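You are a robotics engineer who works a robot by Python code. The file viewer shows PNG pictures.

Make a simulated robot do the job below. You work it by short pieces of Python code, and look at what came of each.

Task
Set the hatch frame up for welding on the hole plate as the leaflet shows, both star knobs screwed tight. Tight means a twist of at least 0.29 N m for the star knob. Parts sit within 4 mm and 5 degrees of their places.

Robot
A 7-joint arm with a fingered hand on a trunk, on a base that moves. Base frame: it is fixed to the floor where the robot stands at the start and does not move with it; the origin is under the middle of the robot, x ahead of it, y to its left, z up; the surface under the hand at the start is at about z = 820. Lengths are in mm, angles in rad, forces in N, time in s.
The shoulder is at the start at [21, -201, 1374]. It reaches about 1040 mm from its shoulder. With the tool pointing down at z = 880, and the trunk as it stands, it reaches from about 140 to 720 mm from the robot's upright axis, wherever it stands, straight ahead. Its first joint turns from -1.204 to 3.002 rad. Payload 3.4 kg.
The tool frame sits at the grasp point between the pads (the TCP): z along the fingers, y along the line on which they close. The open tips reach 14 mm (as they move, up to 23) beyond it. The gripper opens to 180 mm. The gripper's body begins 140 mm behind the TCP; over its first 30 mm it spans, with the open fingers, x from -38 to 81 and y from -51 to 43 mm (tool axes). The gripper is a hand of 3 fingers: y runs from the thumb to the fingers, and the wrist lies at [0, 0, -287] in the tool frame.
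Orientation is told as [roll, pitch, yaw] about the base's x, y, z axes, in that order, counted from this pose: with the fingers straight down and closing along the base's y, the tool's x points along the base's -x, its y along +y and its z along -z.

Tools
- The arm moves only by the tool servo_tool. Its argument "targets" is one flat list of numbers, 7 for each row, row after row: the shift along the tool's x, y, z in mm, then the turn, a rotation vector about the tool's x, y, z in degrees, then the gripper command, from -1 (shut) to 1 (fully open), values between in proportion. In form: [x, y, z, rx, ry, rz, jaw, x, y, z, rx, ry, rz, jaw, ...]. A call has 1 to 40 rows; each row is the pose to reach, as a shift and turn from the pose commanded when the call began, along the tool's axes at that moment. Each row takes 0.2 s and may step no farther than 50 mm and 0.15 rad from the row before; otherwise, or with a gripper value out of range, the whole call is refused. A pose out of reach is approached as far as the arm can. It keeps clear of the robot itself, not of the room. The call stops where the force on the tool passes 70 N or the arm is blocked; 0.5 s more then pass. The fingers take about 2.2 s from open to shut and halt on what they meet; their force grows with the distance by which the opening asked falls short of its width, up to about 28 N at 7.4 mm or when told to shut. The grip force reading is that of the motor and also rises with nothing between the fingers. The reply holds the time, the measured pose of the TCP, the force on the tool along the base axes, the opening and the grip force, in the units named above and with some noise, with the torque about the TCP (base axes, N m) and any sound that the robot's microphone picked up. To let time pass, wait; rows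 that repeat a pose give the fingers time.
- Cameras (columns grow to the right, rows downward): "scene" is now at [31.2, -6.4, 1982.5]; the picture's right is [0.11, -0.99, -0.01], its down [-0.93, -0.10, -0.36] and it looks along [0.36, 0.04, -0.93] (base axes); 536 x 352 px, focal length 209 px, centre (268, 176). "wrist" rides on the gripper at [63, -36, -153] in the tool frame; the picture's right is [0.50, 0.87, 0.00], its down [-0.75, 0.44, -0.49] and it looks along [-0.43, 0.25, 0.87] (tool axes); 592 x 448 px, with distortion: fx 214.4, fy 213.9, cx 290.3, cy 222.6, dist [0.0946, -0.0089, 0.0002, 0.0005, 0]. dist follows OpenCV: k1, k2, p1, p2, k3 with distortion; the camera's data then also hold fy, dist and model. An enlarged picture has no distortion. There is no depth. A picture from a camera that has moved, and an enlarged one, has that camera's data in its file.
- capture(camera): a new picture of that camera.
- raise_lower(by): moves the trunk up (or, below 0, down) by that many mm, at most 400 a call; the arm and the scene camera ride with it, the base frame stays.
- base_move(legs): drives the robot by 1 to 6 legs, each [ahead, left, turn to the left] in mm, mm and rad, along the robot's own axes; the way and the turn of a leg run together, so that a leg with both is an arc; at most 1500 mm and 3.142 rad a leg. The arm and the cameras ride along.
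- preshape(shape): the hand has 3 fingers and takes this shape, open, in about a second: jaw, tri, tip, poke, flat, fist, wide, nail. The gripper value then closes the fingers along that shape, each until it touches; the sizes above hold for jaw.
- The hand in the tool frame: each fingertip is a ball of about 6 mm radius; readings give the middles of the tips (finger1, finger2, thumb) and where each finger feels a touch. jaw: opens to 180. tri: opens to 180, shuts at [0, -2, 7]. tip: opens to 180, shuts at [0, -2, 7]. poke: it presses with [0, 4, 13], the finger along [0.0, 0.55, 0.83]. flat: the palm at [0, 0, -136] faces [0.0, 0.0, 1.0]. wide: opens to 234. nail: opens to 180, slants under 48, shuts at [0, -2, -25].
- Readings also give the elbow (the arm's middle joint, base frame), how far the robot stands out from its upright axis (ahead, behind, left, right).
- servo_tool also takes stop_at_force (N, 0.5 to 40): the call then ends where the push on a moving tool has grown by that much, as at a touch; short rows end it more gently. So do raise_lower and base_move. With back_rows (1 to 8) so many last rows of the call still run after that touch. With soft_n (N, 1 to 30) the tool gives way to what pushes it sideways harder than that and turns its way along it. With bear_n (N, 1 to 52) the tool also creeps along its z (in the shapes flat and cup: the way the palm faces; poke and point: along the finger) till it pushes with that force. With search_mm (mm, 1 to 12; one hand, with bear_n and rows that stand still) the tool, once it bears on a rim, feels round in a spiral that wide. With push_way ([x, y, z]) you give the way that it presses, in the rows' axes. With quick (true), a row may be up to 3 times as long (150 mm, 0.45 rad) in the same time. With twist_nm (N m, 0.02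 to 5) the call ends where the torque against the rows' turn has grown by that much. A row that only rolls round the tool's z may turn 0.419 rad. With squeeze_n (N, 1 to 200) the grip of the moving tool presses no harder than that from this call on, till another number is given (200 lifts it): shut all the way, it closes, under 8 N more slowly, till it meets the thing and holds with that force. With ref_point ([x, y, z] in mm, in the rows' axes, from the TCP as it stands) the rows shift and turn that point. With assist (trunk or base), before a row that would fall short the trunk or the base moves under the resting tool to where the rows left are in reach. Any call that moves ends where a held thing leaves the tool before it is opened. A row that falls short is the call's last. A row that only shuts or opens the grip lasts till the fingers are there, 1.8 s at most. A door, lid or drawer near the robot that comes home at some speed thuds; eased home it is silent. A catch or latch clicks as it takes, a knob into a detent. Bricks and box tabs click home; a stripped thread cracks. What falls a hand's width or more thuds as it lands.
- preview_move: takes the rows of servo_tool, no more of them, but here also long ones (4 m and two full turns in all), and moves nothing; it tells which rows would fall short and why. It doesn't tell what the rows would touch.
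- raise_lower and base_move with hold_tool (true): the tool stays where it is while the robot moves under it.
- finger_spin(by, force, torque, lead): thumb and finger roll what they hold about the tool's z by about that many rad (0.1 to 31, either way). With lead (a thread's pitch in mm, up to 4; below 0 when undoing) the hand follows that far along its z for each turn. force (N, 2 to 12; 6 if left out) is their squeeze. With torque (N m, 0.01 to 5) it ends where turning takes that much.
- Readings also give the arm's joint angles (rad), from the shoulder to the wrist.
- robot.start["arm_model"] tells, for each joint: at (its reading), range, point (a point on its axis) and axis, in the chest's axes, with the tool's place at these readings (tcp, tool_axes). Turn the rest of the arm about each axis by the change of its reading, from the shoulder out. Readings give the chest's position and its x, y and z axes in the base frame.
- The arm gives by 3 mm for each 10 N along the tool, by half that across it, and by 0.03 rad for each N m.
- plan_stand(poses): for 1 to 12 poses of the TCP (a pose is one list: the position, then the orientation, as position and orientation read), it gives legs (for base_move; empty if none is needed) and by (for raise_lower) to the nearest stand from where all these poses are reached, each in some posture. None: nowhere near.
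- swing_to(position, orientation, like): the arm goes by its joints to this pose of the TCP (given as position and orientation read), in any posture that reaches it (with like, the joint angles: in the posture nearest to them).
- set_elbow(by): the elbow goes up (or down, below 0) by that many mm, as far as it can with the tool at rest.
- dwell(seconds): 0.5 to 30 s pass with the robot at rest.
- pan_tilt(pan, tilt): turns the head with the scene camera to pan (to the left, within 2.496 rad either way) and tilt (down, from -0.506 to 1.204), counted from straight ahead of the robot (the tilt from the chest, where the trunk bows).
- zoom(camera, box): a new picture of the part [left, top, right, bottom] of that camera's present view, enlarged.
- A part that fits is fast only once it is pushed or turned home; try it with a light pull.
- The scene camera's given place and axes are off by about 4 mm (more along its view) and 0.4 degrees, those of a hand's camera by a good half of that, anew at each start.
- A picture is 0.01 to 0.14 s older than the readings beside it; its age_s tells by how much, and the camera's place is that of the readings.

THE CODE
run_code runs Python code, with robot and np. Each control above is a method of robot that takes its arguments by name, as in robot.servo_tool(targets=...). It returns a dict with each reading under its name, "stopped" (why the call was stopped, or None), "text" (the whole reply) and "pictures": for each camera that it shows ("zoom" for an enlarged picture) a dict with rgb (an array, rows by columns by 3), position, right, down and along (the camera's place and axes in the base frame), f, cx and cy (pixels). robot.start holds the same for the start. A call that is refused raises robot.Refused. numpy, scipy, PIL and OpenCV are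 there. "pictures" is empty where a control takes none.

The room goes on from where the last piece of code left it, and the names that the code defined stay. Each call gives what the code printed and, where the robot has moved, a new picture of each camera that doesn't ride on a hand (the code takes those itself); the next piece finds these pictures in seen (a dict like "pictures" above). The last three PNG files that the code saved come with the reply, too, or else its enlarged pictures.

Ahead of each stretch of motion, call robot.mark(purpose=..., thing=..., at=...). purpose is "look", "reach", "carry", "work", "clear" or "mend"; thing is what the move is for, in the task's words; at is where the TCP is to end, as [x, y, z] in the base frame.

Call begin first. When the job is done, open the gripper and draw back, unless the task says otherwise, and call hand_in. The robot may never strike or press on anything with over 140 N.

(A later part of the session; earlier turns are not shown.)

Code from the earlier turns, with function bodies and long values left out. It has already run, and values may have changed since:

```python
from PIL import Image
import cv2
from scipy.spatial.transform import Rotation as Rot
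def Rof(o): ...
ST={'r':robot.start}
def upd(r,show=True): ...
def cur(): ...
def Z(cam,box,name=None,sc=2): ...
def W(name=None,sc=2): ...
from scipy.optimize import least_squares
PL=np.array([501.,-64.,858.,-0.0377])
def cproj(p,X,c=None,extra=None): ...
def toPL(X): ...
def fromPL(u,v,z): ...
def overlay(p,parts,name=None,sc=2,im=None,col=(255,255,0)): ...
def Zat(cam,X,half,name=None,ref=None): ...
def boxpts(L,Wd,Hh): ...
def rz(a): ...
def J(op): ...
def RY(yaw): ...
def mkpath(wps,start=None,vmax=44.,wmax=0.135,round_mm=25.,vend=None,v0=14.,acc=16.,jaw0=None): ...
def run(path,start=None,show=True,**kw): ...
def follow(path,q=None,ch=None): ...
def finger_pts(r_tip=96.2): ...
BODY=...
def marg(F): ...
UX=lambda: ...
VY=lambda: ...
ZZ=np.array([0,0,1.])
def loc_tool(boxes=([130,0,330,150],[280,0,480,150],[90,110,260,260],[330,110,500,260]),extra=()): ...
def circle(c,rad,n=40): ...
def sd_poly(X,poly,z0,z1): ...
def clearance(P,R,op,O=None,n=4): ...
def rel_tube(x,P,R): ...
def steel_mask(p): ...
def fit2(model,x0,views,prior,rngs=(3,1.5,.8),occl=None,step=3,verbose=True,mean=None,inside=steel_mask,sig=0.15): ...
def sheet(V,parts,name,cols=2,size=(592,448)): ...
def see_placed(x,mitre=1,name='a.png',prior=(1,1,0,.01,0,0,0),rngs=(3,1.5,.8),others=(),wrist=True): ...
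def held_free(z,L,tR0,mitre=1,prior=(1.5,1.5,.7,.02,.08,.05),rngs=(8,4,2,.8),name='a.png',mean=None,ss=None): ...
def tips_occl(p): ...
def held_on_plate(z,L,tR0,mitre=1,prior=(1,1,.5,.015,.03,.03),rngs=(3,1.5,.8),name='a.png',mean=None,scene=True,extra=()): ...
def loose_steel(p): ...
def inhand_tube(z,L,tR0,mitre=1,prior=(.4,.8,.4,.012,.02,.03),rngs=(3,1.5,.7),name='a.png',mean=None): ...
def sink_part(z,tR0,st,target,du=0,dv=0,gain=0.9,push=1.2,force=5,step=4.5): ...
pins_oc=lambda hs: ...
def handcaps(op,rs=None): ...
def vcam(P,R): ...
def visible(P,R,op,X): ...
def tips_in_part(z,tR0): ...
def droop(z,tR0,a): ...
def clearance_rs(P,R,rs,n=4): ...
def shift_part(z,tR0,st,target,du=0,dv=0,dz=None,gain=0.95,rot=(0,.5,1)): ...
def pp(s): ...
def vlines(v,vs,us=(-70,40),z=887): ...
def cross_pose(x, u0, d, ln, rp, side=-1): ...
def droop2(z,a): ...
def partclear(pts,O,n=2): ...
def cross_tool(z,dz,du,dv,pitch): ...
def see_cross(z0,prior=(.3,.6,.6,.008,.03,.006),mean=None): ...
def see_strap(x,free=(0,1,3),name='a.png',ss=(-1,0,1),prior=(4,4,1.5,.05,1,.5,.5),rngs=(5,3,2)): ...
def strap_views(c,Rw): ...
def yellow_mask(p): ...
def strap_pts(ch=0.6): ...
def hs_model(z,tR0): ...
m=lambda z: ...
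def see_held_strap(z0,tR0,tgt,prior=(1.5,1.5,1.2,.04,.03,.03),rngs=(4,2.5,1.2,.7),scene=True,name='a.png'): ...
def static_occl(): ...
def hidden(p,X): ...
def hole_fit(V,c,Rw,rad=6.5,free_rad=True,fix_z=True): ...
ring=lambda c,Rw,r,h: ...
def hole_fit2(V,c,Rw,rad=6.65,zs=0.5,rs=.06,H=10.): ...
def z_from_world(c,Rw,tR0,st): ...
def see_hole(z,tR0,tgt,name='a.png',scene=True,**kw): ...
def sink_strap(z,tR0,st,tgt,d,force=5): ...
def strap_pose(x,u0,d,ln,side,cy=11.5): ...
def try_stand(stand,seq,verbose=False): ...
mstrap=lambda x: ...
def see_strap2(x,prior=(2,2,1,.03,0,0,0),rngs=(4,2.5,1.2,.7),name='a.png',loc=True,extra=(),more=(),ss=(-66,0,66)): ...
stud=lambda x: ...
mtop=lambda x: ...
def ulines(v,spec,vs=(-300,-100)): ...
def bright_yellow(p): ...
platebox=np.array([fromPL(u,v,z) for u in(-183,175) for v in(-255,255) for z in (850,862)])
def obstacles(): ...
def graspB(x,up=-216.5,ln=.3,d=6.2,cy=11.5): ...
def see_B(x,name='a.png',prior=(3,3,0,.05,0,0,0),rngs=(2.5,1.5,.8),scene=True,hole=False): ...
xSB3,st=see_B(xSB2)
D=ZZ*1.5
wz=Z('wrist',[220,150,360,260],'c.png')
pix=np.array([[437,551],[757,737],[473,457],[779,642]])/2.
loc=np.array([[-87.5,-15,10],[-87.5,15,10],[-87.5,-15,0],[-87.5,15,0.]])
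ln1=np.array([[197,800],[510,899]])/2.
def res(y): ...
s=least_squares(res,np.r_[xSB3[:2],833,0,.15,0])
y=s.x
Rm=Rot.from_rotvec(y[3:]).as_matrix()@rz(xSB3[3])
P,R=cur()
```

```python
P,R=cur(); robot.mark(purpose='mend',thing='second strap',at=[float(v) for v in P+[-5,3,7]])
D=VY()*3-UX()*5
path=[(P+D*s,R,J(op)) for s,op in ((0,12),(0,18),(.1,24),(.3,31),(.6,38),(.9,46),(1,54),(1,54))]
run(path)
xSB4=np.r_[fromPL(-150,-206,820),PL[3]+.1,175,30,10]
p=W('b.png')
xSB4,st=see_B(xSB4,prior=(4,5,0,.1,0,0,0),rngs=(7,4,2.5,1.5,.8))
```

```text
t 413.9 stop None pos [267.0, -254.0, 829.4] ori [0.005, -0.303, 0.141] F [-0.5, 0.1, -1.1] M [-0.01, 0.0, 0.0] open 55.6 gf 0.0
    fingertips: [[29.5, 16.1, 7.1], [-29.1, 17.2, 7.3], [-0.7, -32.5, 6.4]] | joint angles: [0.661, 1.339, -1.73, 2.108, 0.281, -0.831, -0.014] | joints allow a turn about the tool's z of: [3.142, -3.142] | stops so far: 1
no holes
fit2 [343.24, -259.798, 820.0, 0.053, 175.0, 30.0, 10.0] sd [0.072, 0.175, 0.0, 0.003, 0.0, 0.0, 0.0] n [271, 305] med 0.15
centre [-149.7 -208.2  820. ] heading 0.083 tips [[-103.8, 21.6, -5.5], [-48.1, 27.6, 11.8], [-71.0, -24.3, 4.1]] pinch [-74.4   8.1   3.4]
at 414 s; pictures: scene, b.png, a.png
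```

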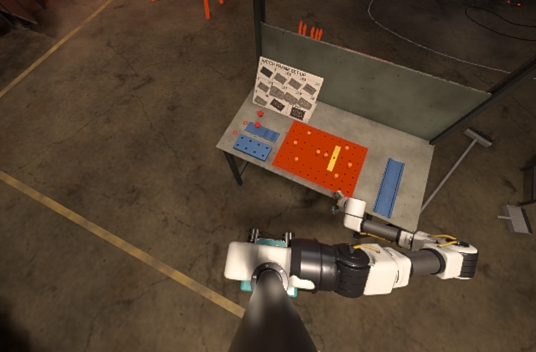

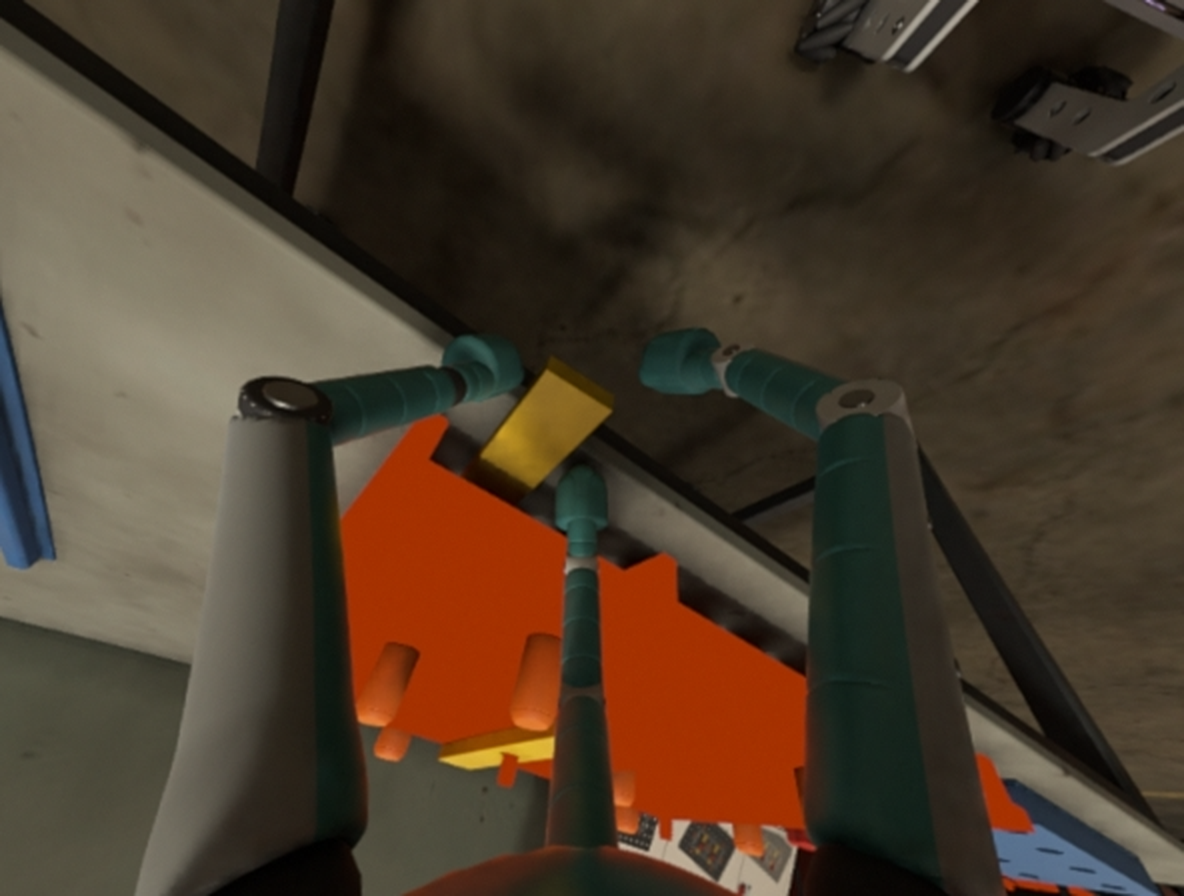

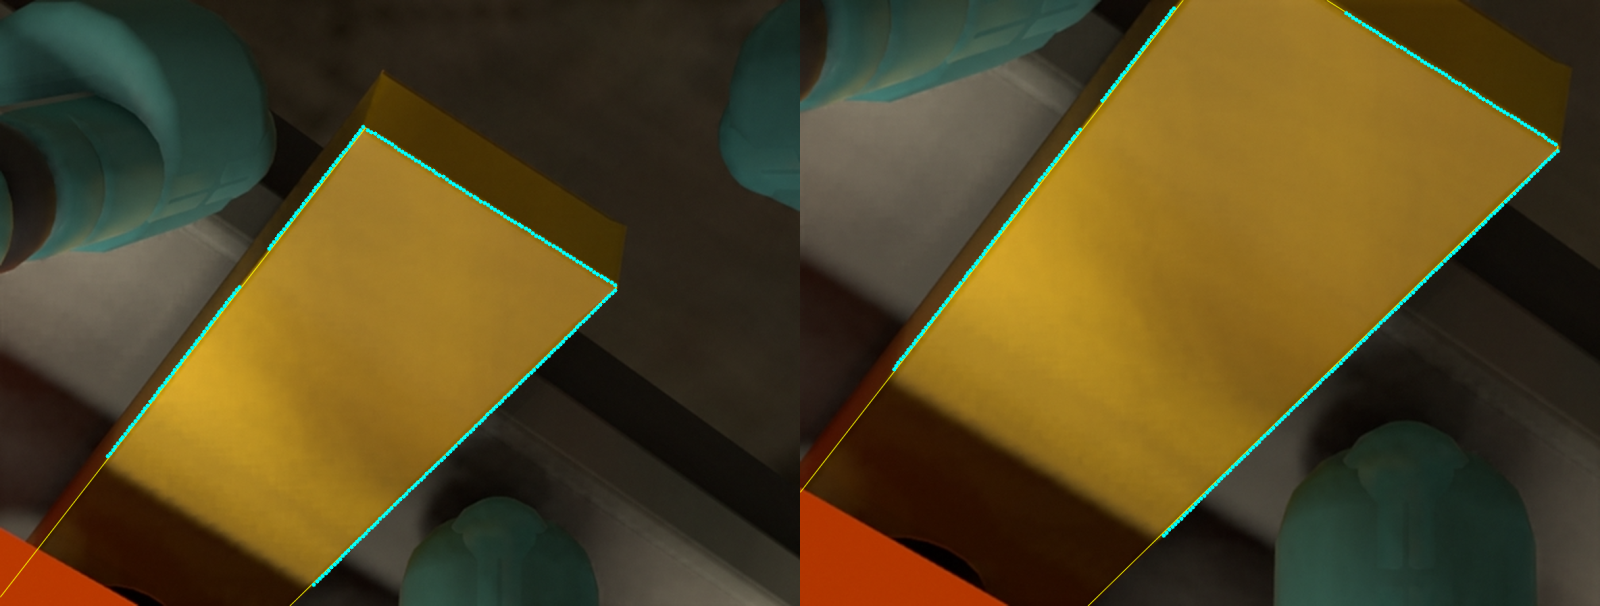

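```python
def handcaps(op,rs=None):
    Xs=[];rd=[]
    for k in range(3):
        r=op/2+6.2 if rs is None else rs[k]; f=finger_pts(r)[k]
        X=np.concatenate([np.linspace(f[i],f[i+1],3) for i in range(8)]); Xs.append(X); rd.append(np.full(len(X),10.))
        kn=f[8]; tip=f[-1]; e=np.r_[tip[:2]/np.linalg.norm(tip[:2]),0]; j=tip+e*26+[0,0,-36]
        Xs+=[np.linspace(kn,j,12),np.linspace(j,tip,20)]; rd+=[np.linspace(10,7.5,12),np.linspace(7,6.2,20)]
    return np.concatenate(Xs+[BODY]),np.concatenate(rd+[np.zeros(len(BODY))])
# check the model on the brush with the plate's edge
print('check',clearance(np.array([271.7,-256.9,828.8]),Rof([-.001,-.302,.14]),58.4,n=2))
def end_pose(x,uc=-228,up=4.3):
    ex=rz(x[3])[:,0]; s=(uc-toPL(x[:3])[0])/np.cos(x[3]-PL[3])
    return x[:3]+ex*s+ZZ*(up+7),RY(x[3]+np.pi/6)
PE,RE=end_pose(xSB4)
path=mkpath([(PE,RE,J(48))],start=st,vmax=30,wmax=.11,v0=10,vend=5)
def strapdist(x):
    pts=np.array([[a*87.5,b*15,0] for a,b in((-1,-1),(1,-1),(1,1),(-1,1))])@rz(x[3]).T+x[:3]; return lambda X:sd_poly(X,pts[:,:2],x[2],x[2]+10)
O=obstacles(); O['B']=strapdist(xSB4)
for p_ in path: print(clearance(p_[0],p_[1],(p_[2]+1)*90,O,n=3))
print(marg(follow(path)).round(2))
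best=[]
for phi in (.15,.25,.35,.45):
  for ln in (.08,.12,.16):
    for up in np.arange(-212,-232,-.5):
        x=np.r_[fromPL(-198,-214,820),PL[3]+phi,175,30,10]; Pq,Rq,u0=graspB(x,up,ln,d=6,cy=10)
        cs=[clearance(Pq,Rq,op,n=30) for op in (55,40)]+[clearance_rs(Pq,Rq,(20,20,31),30)]
        if min(c['plate'] for c in cs)>1.2 and min(c['bench'] for c in cs)>0.3: print(phi,ln,up,round(u0,1),[(c['plate'],c['bench']) for c in cs]); break
```

```text
check {'plate': 0.1, 'bench': 2.3}
{'B': 4.1, 'bench': 4.8, 'plate': 7.6}
{'bench': 3.2, 'B': 4.6, 'plate': 8.6}
{'bench': 1.9, 'B': 4.9, 'plate': 9.6}
{'bench': 1.8, 'B': 5.0, 'plate': 11.5}
{'bench': 1.9, 'B': 5.0, 'plate': 13.7}
{'bench': 1.3, 'B': 5.0, 'plate': 10.9}
{'bench': 1.0, 'B': 5.0, 'plate': 9.2}
[1.82 1.22 0.86 0.42 1.92 1.02 2.09]
0.15 0.08 -231.5 -33.9 [(2.1, 0.4), (7.7, 3.4), (12.1, 7.3)]
0.15 0.12 -228.5 -30.8 [(1.4, 1.3), (6.6, 2.0), (11.2, 5.1)]
0.15 0.16 -225.5 -27.8 [(1.3, 2.4), (5.8, 1.6), (10.1, 3.2)]
0.25 0.08 -228.5 -31.5 [(3.9, 0.4), (9.1, 3.1), (13.1, 6.7)]
0.25 0.12 -224.0 -26.8 [(1.7, 1.3), (6.5, 1.1), (10.7, 3.3)]
0.25 0.16 -221.0 -23.7 [(1.5, 2.4), (5.6, 1.4), (9.6, 1.9)]
0.35 0.08 -225.0 -28.7 [(5.6, 0.4), (10.3, 2.7), (13.9, 5.7)]
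0.35 0.12 -218.5 -21.8 [(1.4, 0.5), (5.7, 0.5), (9.4, 1.2)]
0.35 0.16 -218.5 -21.8 [(3.7, 0.5), (7.6, 1.4), (11.2, 1.3)]
0.45 0.08 -221.5 -26.1 [(7.7, 0.4), (11.7, 2.3), (14.9, 2.2)]
0.45 0.12 -220.5 -25.0 [(8.5, 0.4), (12.4, 2.3), (15.7, 1.3)]
0.45 0.16 -220.5 -25.0 [(10.5, 0.4), (14.2, 3.1), (17.4, 1.3)]
at 414 s; pictures: none, as the robot has not moved
```

```python
PE,RE=end_pose(xSB4,-229,4.8)
path=mkpath([(PE,RE,J(48))],start=st,vmax=30,wmax=.11,v0=10,vend=5)
robot.mark(purpose='mend',thing='second strap',at=[float(v) for v in PE])
run(path+[path[-1]],start=st,stop_at_force=5)
def see_B(x,name='a.png',prior=(3,3,0,.05,0,0,0),rngs=(2.5,1.5,.8),hole=False):
    ex=rz(x[3])[:,0]; e=x[:3]-ex*87.5
    wB=Zat('wrist',e+ex*22+[0,0,10],[36,36,6]); wC=Zat('wrist',x[:3]+ex*(-200-toPL(x[:3])[0])+[0,0,10],[30,30,6])
    st,ws=loc_tool(boxes=([200,200,330,300],[290,230,400,320],[190,250,300,340],[130,150,260,250]),extra=[wB,wC]); V=[wB,wC]
    oc={'wrist':tips_occl(wB)+[platebox]}
    x=fit2(mtop,x,V,prior,rngs,occl=oc,inside=bright_yellow); sheet(V,mtop(x),name,size=(800,606))
    P,R=st; print('centre',toPL(x[:3]).round(1),'heading',round(x[3]-PL[3],3),'tips',((np.array(ST['r']['fingertips'])@R.T+P-x[:3])@rz(x[3])).round(1).tolist(),'pinch',((P+R@[0,0,7]-x[:3])@rz(x[3])).round(1))
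    return x,st
TOPF=boxpts(174.8,30,.3)+[0,0,9.3]
xSB5,st=see_B(xSB4,prior=(3,3,2,.05,0,0,0)); p=W('b.png')
```

```text
t 415.8 stop None pos [264.3, -263.2, 830.3] ori [0.002, -0.002, 0.57] F [0.9, -0.4, -0.2] M [-0.01, -0.02, -0.02] open 48.2 gf 0.2
    fingertips: [[26.2, 15.1, 6.9], [-27.0, 16.3, 7.4], [-0.1, -31.2, 7.3]] | joint angles: [0.892, 1.279, -1.749, 2.04, 0.929, -0.967, -0.85] | joints allow a turn about the tool's z of: [4.014, -2.269] | stops so far: 1
no holes
fit2 [342.482, -259.443, 820.889, 0.058, 175.0, 30.0, 10.0] sd [0.097, 0.241, 0.408, 0.003, 0.0, 0.0, 0.0] n [252, 264] med 0.02
centre [-150.4 -207.9  820.9] heading 0.088 tips [[-109.8, 0.2, 3.9], [-64.0, 27.3, 3.5], [-64.2, -27.3, 3.4]] pinch [-79.6  -0.1   3.8]
at 416 s; pictures: scene, a.png, b.png
```

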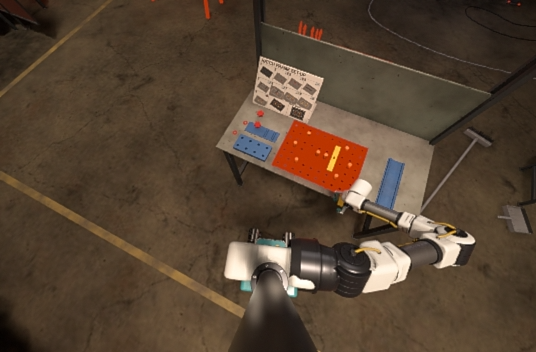

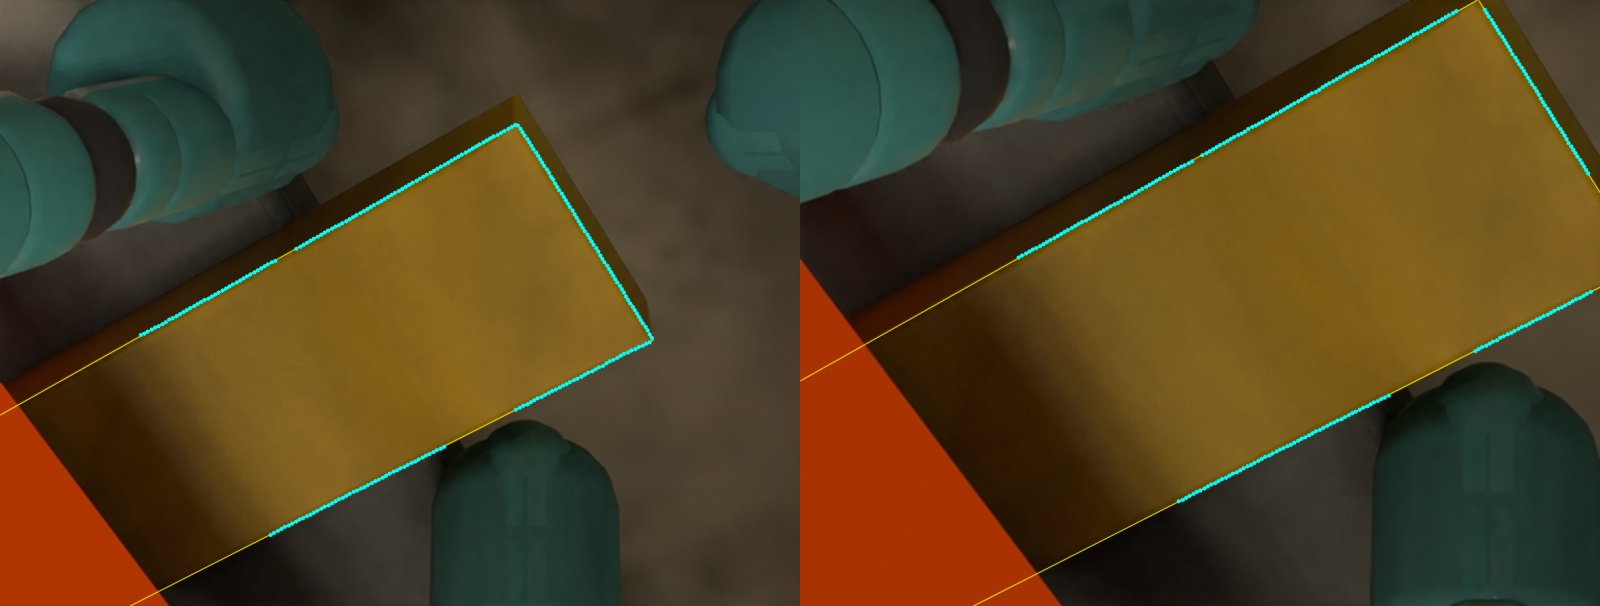

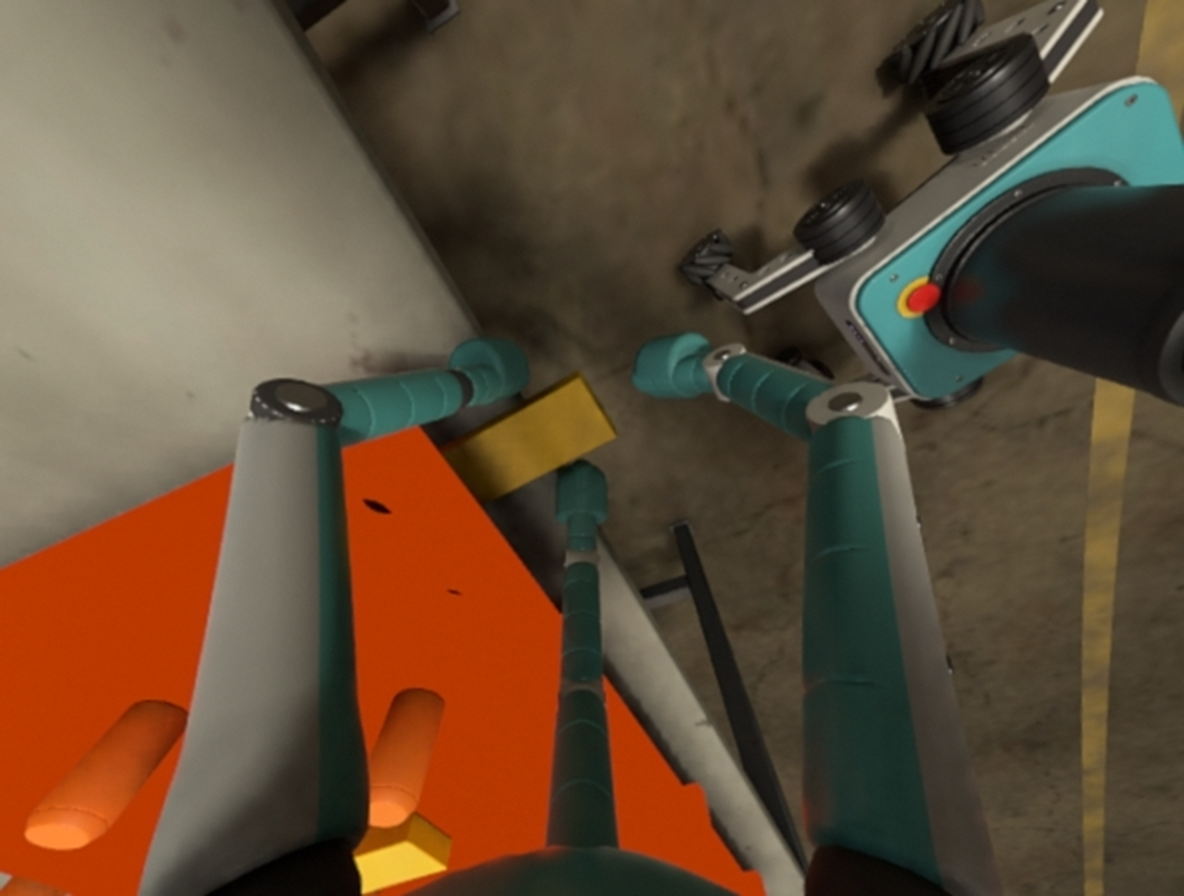

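```python
r=robot.servo_tool(targets=[0,0,-0.5,0,0,0,-1]*3,squeeze_n=12); ST['jaw']=-1; upd(r)
xSB6,st=see_B(xSB5,prior=(5,4,2,.08,0,0,0),rngs=(6,3,1.5,.8))
```

```text
t 417.6 stop None pos [264.9, -265.0, 830.7] ori [0.0, 0.0, 0.57] F [-0.3, 0.0, 0.6] M [0.02, -0.01, -0.03] open 27.6 gf 8.8
    mean force: [0.3, -0.29, 0.26] | fingertips: [[10.7, 5.5, 6.6], [-19.8, 11.6, 6.8], [0.1, -22.4, 7.0]] | touch: [[6.6, 4.4, 7.0], [-18.7, 7.9, 7.0], [-1.7, -18.1, 6.8]] | joint angles: [0.892, 1.281, -1.749, 2.042, 0.929, -0.969, -0.85] | joints allow a turn about the tool's z of: [4.014, -2.269] | stops so far: 1
no holes
fit2 [342.492, -259.535, 820.928, 0.058, 175.0, 30.0, 10.0] sd [0.12, 0.239, 0.399, 0.002, 0.0, 0.0, 0.0] n [109, 118] med 0.01
centre [-150.4 -208.   820.9] heading 0.088 tips [[-91.9, -1.0, 4.6], [-68.3, 19.2, 4.4], [-69.0, -20.2, 4.1]] pinch [-79.9  -0.6   4.2]
at 418 s; pictures: scene, a.png
```

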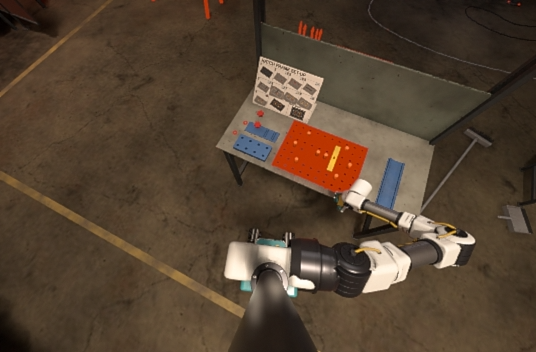

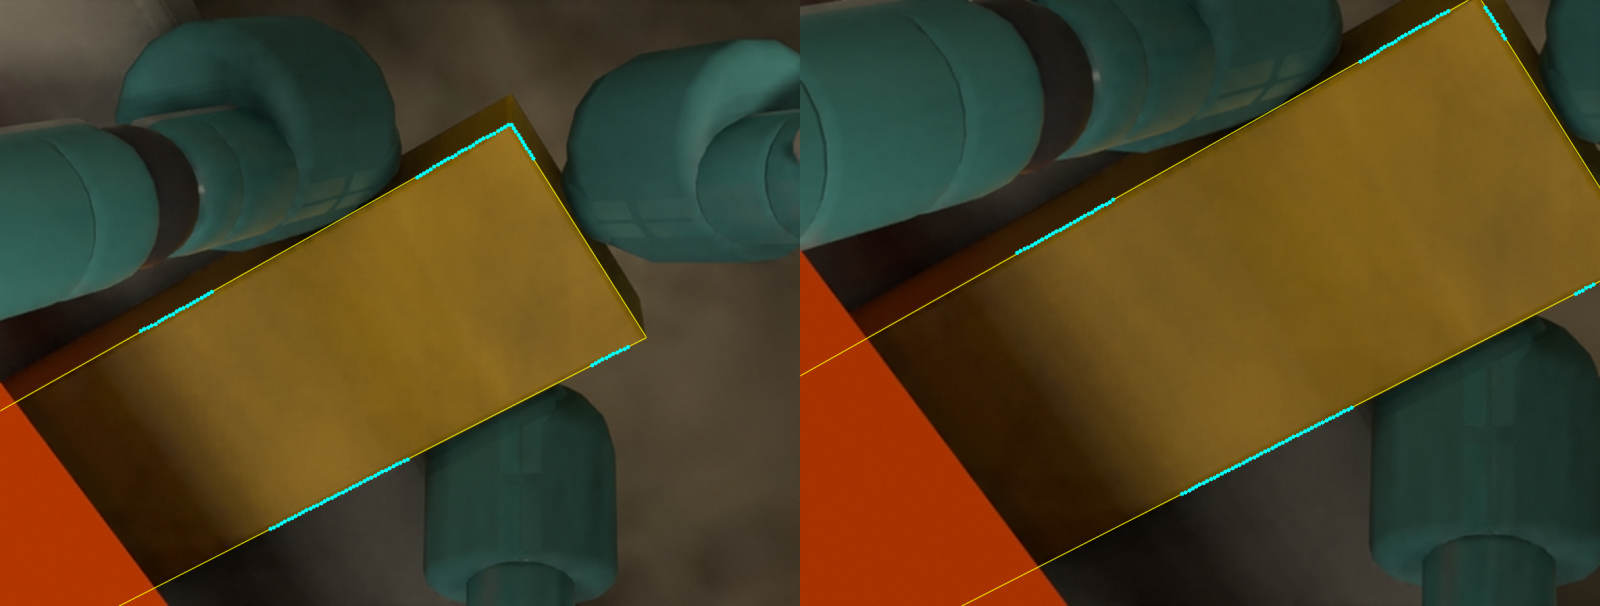

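```python
P,R=st; tpB,tRB=rel_tube(xSB6,P,R); c0=toPL(xSB6[:3]); h0_=xSB6[3]-PL[3]
def tool_at(u,v,h,dz=0.):
    Rt=rz(PL[3]+h)@tRB.T; return fromPL(u,v,xSB6[2]+dz)-Rt@tpB,Rt
Pe,Re=tool_at(-195.5,-213.5,.33,.5)
robot.mark(purpose='work',thing='second strap',at=[float(v) for v in Pe])
ss=[.04,.12,.23,.36,.5,.64,.77,.88,.96,1,1]
path=[tool_at(c0[0]+(-195.5-c0[0])*s,c0[1]+(-213.5-c0[1])*s,h0_+(.33-h0_)*s,.5)+(-1,) for s in ss]
print(marg(follow(path)).round(2))
run(path,start=st,stop_at_force=10)
xg=np.r_[fromPL(-195.5,-213.5,820.9),PL[3]+.33,175,30,10]
xSB7,st=see_B(xg,prior=(5,5,1,.1,0,0,0),rngs=(8,4,2,.8)); p=W('b.png')
```

```text
[1.78 1.19 0.84 0.4  1.92 1.05 1.9 ]
t 420.2 stop None pos [224.0, -286.0, 832.4] ori [0.006, 0.001, 0.81] F [0.5, -1.2, -0.2] M [-0.03, 0.01, -0.01] open 26.5 gf 8.2
    fingertips: [[7.7, 5.6, 7.3], [-19.8, 11.6, 6.8], [-0.2, -21.9, 6.8]] | touch: [[5.2, 3.0, 6.9], [-18.1, 8.1, 6.5], [-2.2, -17.2, 6.8]] | joint angles: [0.852, 1.367, -1.789, 2.121, 0.845, -0.923, -1.052] | joints allow a turn about the tool's z of: [4.014, -1.92] | stops so far: 1
no holes
fit2 [301.783, -265.049, 821.426, 0.251, 175.0, 30.0, 10.0] sd [0.185, 0.181, 0.347, 0.002, 0.0, 0.0, 0.0] n [151, 218] med 0.02
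centre [-190.9 -214.7  821.4] heading 0.281 tips [[-91.1, -0.6, 3.3], [-71.0, 19.1, 3.8], [-69.8, -19.7, 3.6]] pinch [-81.6  -1.2   3.6]
at 420 s; pictures: scene, a.png, b.png
```

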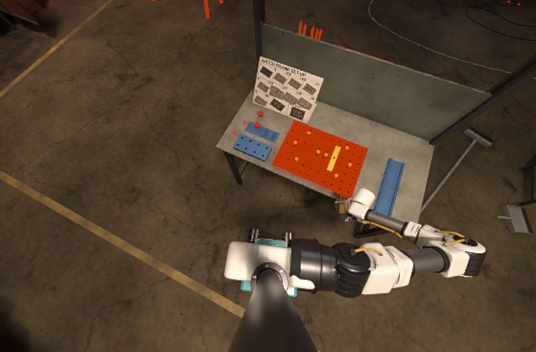

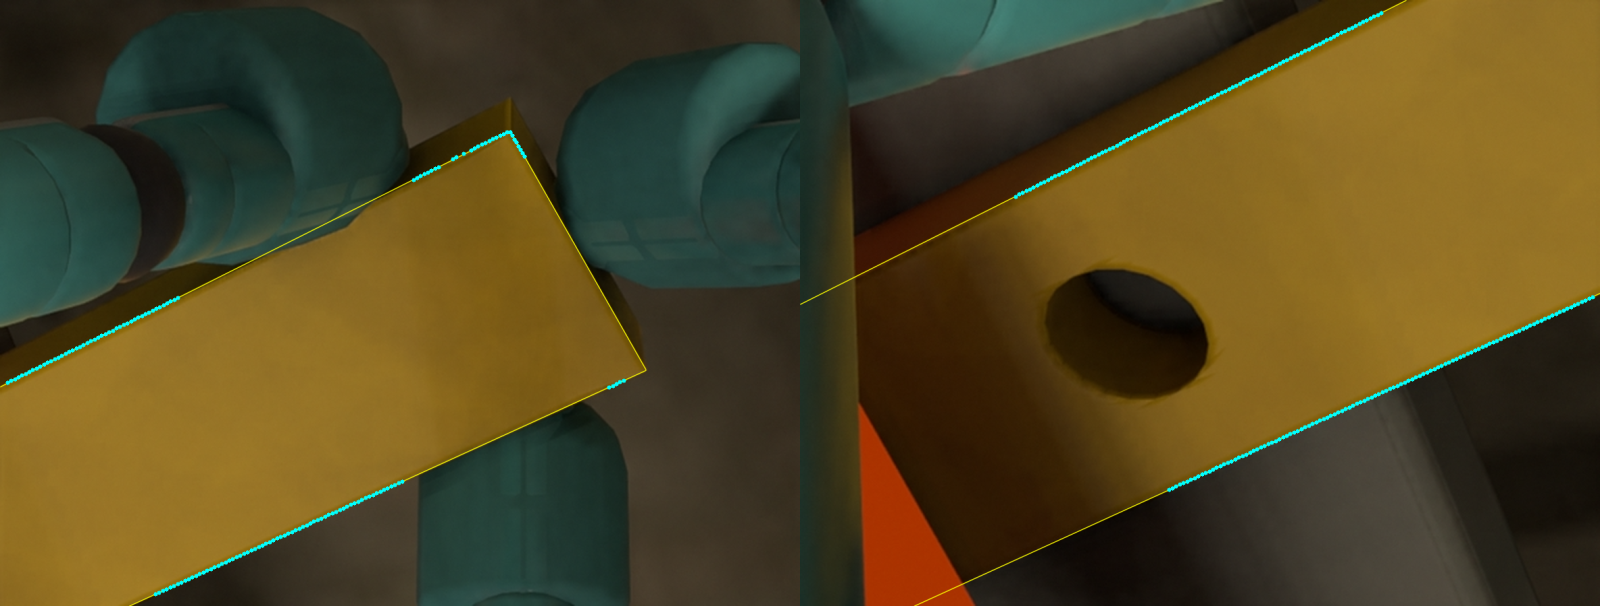

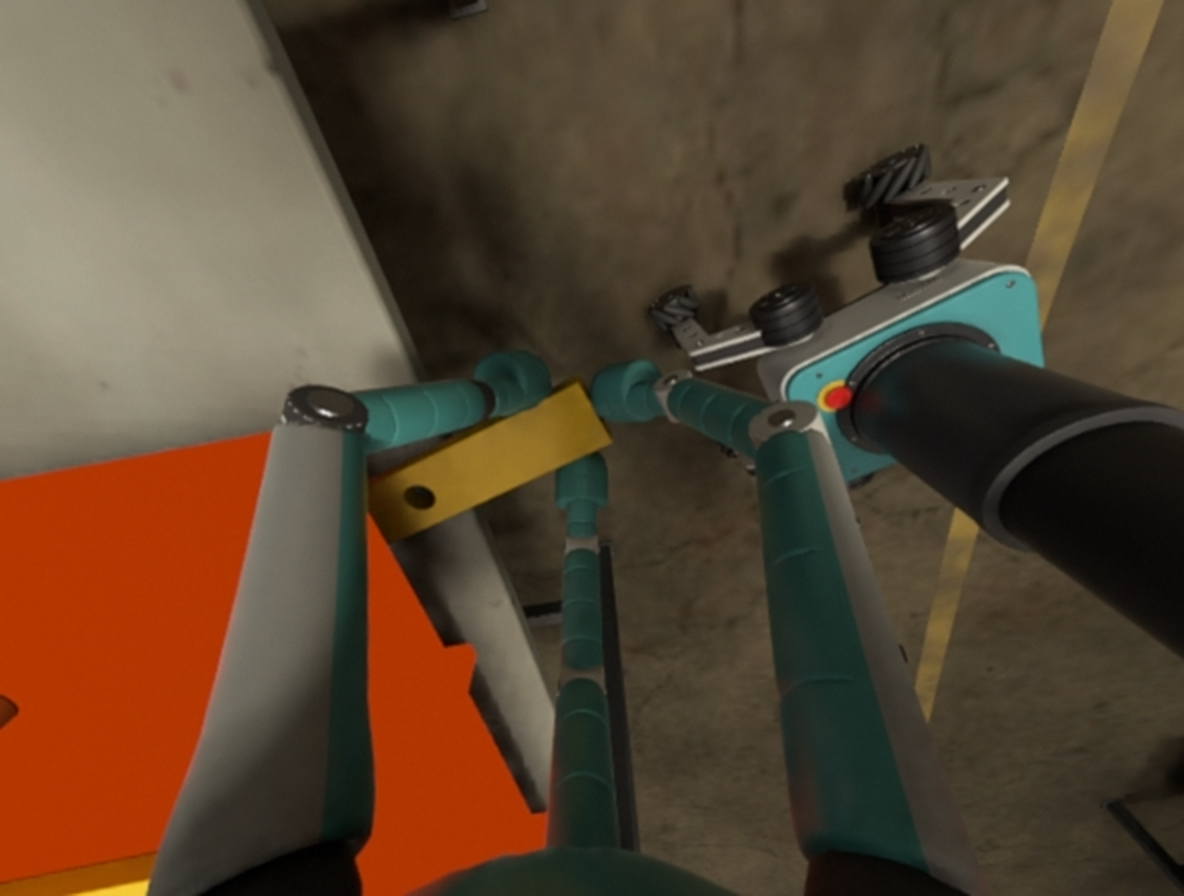

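```python
def edge_view(x,st,name='a.png'):
    v=Zat('wrist',x[:3]+[-6,0,6],[32,32,6]); im=overlay(v,mtop(x)+[circle(x[:3]+[0,0,10],6.7)])
    for (u,z),col in zip(((-205,820),(-180,862),(-200,820)),((255,255,255),(0,255,255),(255,0,255))):
        uv=cproj(v,np.array([fromPL(u,vv,z) for vv in (-260,-170)]))*2
        cv2.line(im,tuple(np.round((uv[0]-.5)*16).astype(int)),tuple(np.round((uv[1]-.5)*16).astype(int)),col,1,cv2.LINE_AA,4)
    Image.fromarray(im).save(name); return v
edge_view(xSB7,st);
```

```text
at 420 s; pictures: a.png
```

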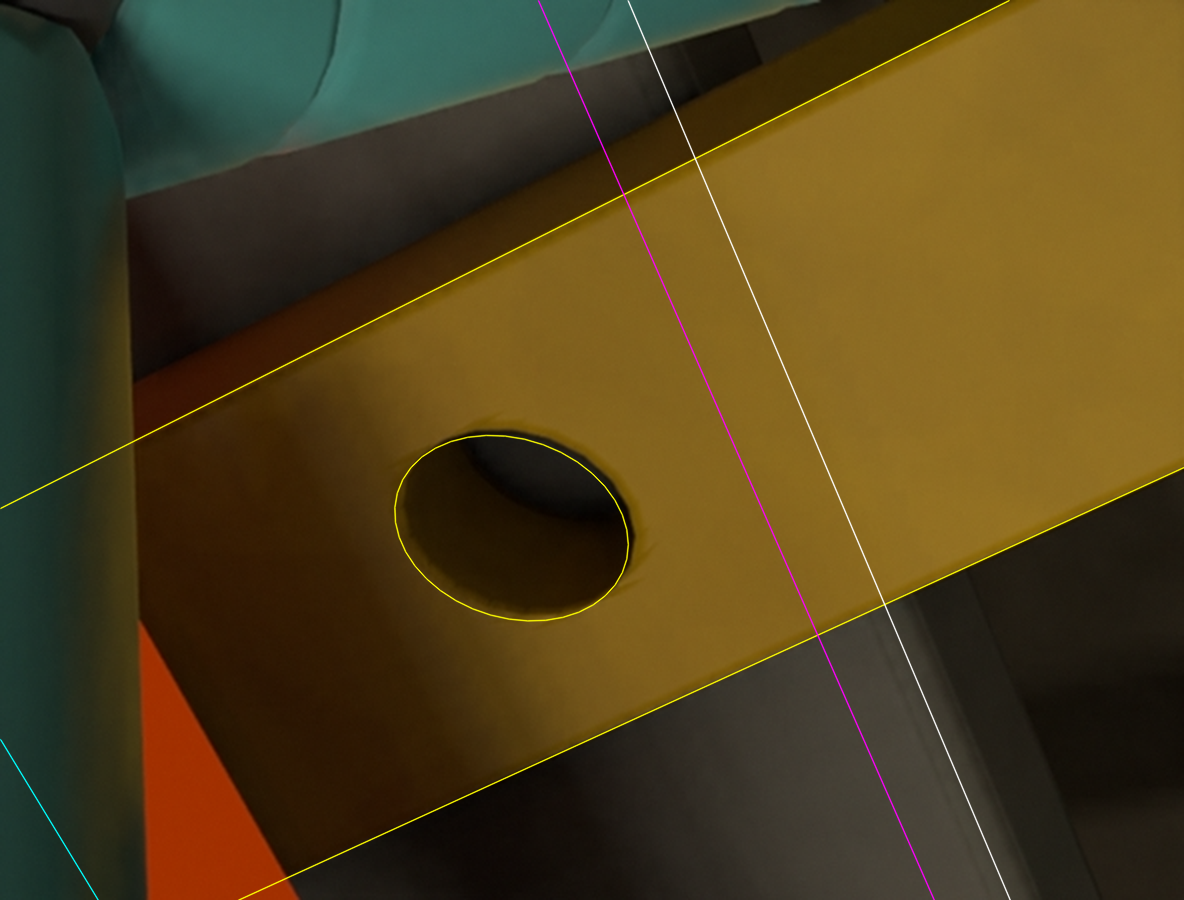

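```python
P,R=st; tpB,tRB=rel_tube(xSB7,P,R); c0=toPL(xSB7[:3]); h0_=xSB7[3]-PL[3]
def tool_at(u,v,h,dz=0.):
    Rt=rz(PL[3]+h)@tRB.T; return fromPL(u,v,xSB7[2]+dz)-Rt@tpB,Rt
path=[tool_at(c0[0]-7*s,c0[1]-3.2*s,h0_+.05*s,-.3*s)+(-1,) for s in (.2,.55,.85,1,1)]
run(path,start=st,stop_at_force=10)
xg=np.r_[fromPL(c0[0]-7,c0[1]-3.2,821),PL[3]+h0_+.045,175,30,10]
xSB8,st=see_B(xg,prior=(5,5,1,.1,0,0,0),rngs=(5,2,.8),name='b.png'); edge_view(xSB8,st);
```

```text
t 421.6 stop None pos [216.1, -294.3, 831.2] ori [0.003, 0.006, 0.864] F [0.0, 0.1, 0.3] M [-0.04, -0.03, -0.01] open 26.4 gf 8.6
    fingertips: [[7.7, 5.6, 7.3], [-20.1, 12.0, 7.0], [-0.2, -21.9, 6.8]] | touch: [[5.3, 3.4, 6.8], [-18.0, 8.0, 7.1], [-1.7, -18.5, 6.7]] | joint angles: [0.843, 1.382, -1.798, 2.129, 0.827, -0.915, -1.101] | joints allow a turn about the tool's z of: [4.189, -1.92] | stops so far: 1
no holes
fit2 [294.704, -270.595, 820.921, 0.294, 175.0, 30.0, 10.0] sd [0.188, 0.178, 0.341, 0.002, 0.0, 0.0, 0.0] n [174, 211] med 0.01
centre [-197.8 -220.5  820.9] heading 0.325 tips [[-91.2, -0.6, 3.2], [-71.3, 19.9, 3.4], [-69.7, -19.4, 3.6]] pinch [-81.7  -1.1   3.4]
at 422 s; pictures: scene, b.png, a.png
```

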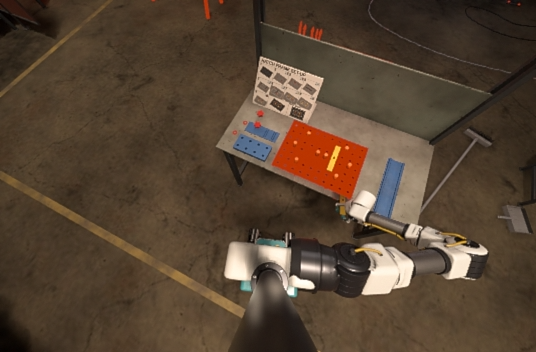

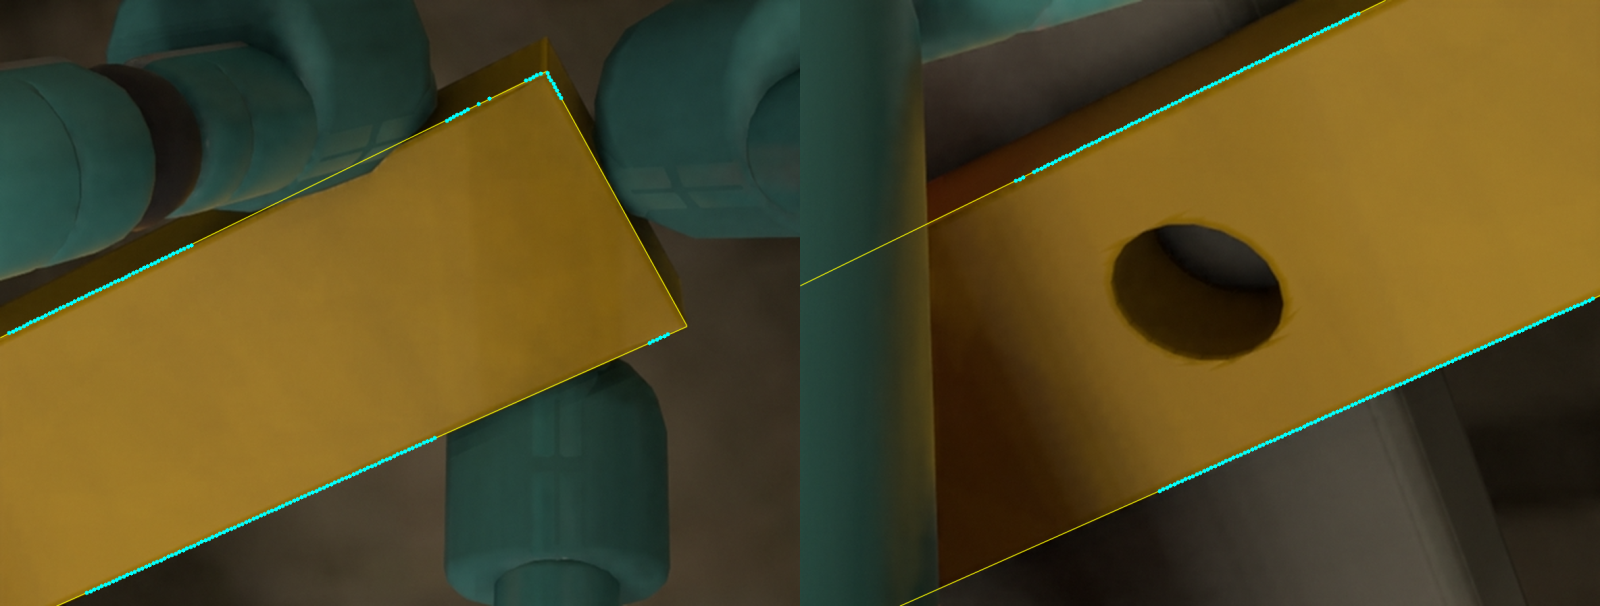

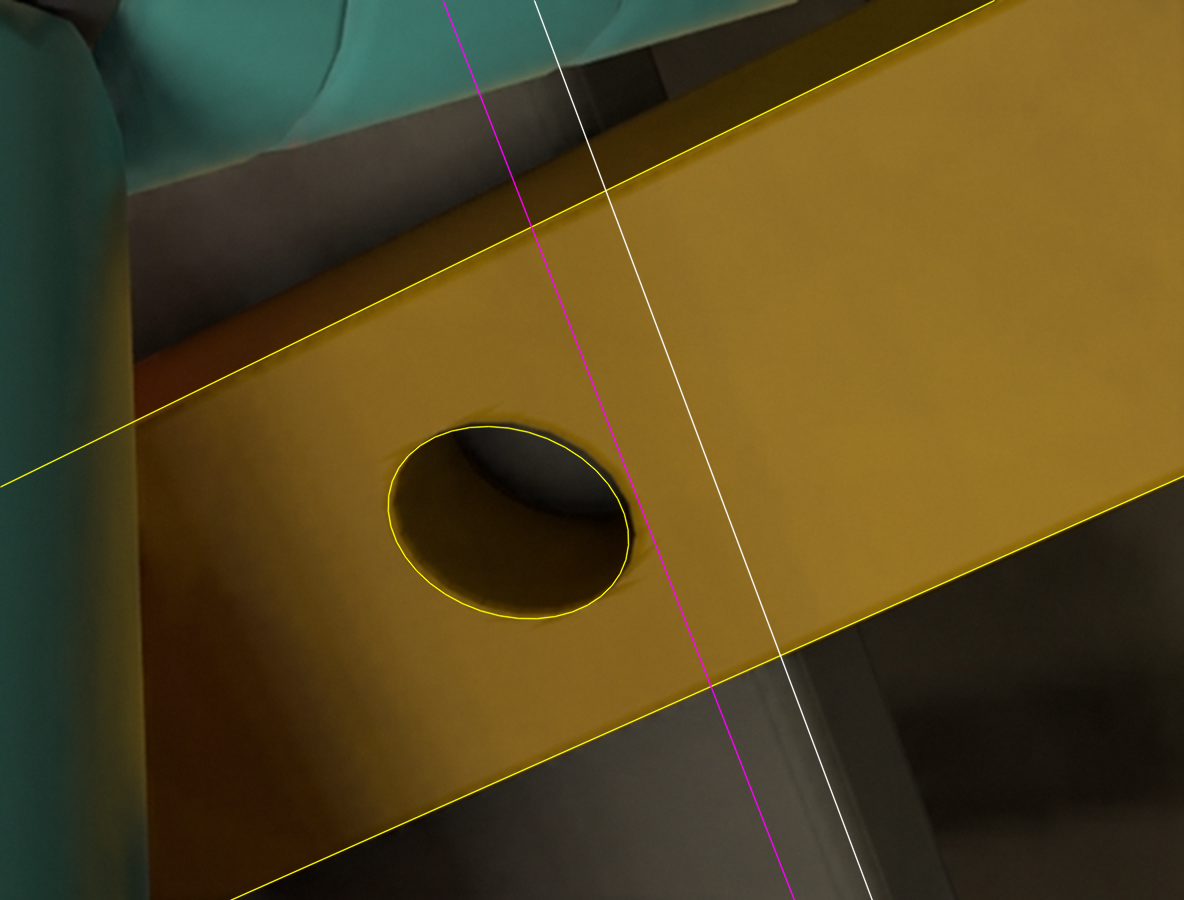

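```python
P,R=cur()
BENCHP=np.array([fromPL(u,v,0)[:2] for u,v in ((-206,-640),(400,-640),(400,640),(-206,640))])
xh_=xSB8.copy(); xh_[2]=820
PB2,RB2,u0=graspB(xh_,-219.5,.13,d=5.5,cy=10.5); print(u0,[clearance(PB2,RB2,op,n=2) for op in (56,40)],clearance_rs(PB2,RB2,(20,20,31),2))
robot.mark(purpose='reach',thing='second strap',at=[float(v) for v in PB2])
run([(P,R,J(50)),(P,R,J(50))])
xSB9,st=see_B(xSB8,prior=(3,3,1,.05,0,0,0),rngs=(3,2,.8))
```

```text
-22.84644263184923 [{'bench': 1.3, 'plate': 1.8}, {'bench': 1.2, 'plate': 6.2}] {'bench': 1.5, 'plate': 10.0}
t 422.9 stop None pos [216.9, -294.2, 832.4] ori [0.003, 0.007, 0.866] F [0.0, 0.3, -0.4] M [-0.01, -0.02, -0.03] open 50.3 gf 0.1
    mean force: [0.2, -0.07, -0.24] | fingertips: [[26.5, 16.2, 7.7], [-27.8, 15.6, 6.6], [-0.1, -30.8, 6.5]] | joint angles: [0.843, 1.382, -1.798, 2.131, 0.829, -0.916, -1.103] | joints allow a turn about the tool's z of: [4.189, -1.92] | stops so far: 1
no holes
fit2 [295.29, -268.69, 820.115, 0.293, 175.0, 30.0, 10.0] sd [0.092, 0.175, 0.36, 0.001, 0.0, 0.0, 0.0] n [312, 232] med 0.02
centre [-197.3 -218.6  820.1] heading 0.324 tips [[-112.8, -1.5, 3.5], [-66.8, 27.4, 4.4], [-65.0, -26.6, 4.6]] pinch [-81.7  -0.8   4.1]
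at 423 s; pictures: scene, a.png
```

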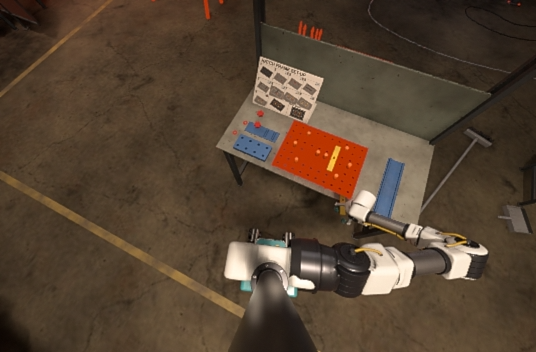

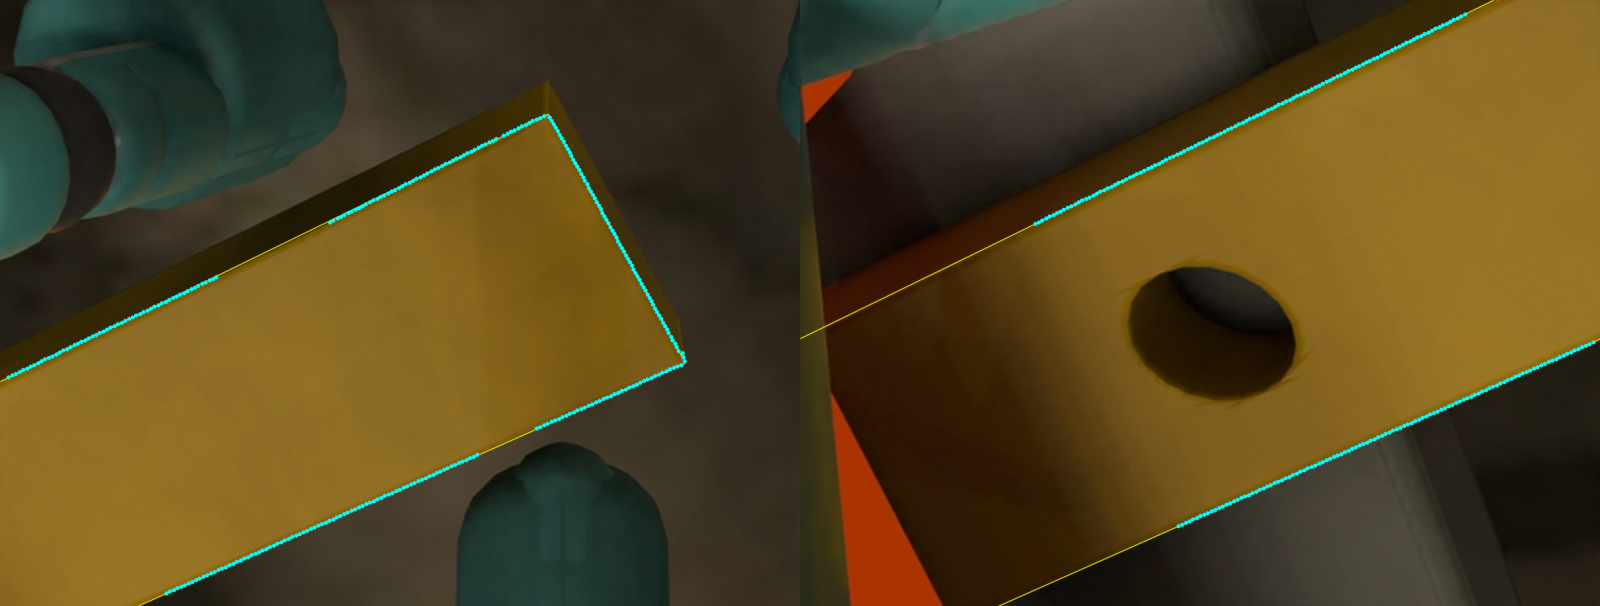

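```python
xh_=0.5*(xSB8+xSB9); xh_[2]=820.4
PB2,RB2,u0=graspB(xh_,-219.5,.13,d=5.5,cy=10.5); P,R=st
Ph=PB2-RB2[:,2]*17
path=mkpath([(P+ZZ*17+rz(xh_[3])[:,0]*4,R,J(52)),(Ph+ZZ*2,RB2,J(56))],start=st,vmax=26,wmax=.12,v0=9,vend=5,round_mm=12)
O=obstacles(); O['B']=strapdist(xh_)
print([min(clearance(p_[0],p_[1],(p_[2]+1)*90,O,n=1).items()) for p_ in path],marg(follow(path)).round(2))
run(path+[path[-1]],start=st,stop_at_force=4)
xSB10,st=see_B(xh_,prior=(3,3,1,.05,0,0,0),rngs=(3,2,.8),name='b.png'); edge_view(xSB10,st);
```

```text
[('B', 8.1), ('B', 10.1), ('B', 4.3), ('B', 3.8), ('B', 5.4), ('B', 8.0), ('B', 9.6)] [1.82 1.17 0.81 0.38 2.   1.08 1.87]
t 426.2 stop None pos [267.5, -267.7, 851.3] ori [0.002, -0.132, 0.292] F [-0.5, 1.0, -0.1] M [0.05, -0.02, 0.02] open 55.2 gf 0.2
    fingertips: [[30.3, 17.2, 6.8], [-28.9, 16.7, 7.2], [-0.4, -34.9, 6.8]] | joint angles: [0.799, 1.372, -1.7, 2.136, 0.717, -0.894, -0.466] | joints allow a turn about the tool's z of: [3.491, -2.618] | stops so far: 1
no holes
fit2 [294.832, -269.215, 820.61, 0.293, 175.0, 30.0, 10.0] sd [0.132, 0.093, 0.333, 0.001, 0.0, 0.0, 0.0] n [252, 192] med 0.02
centre [-197.8 -219.1  820.6] heading 0.323 tips [[-55.5, 27.3, 20.9], [3.2, 26.8, 28.4], [-25.1, -24.8, 24.9]] pinch [-25.5  10.1  24.7]
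at 426 s; pictures: scene, b.png, a.png
```

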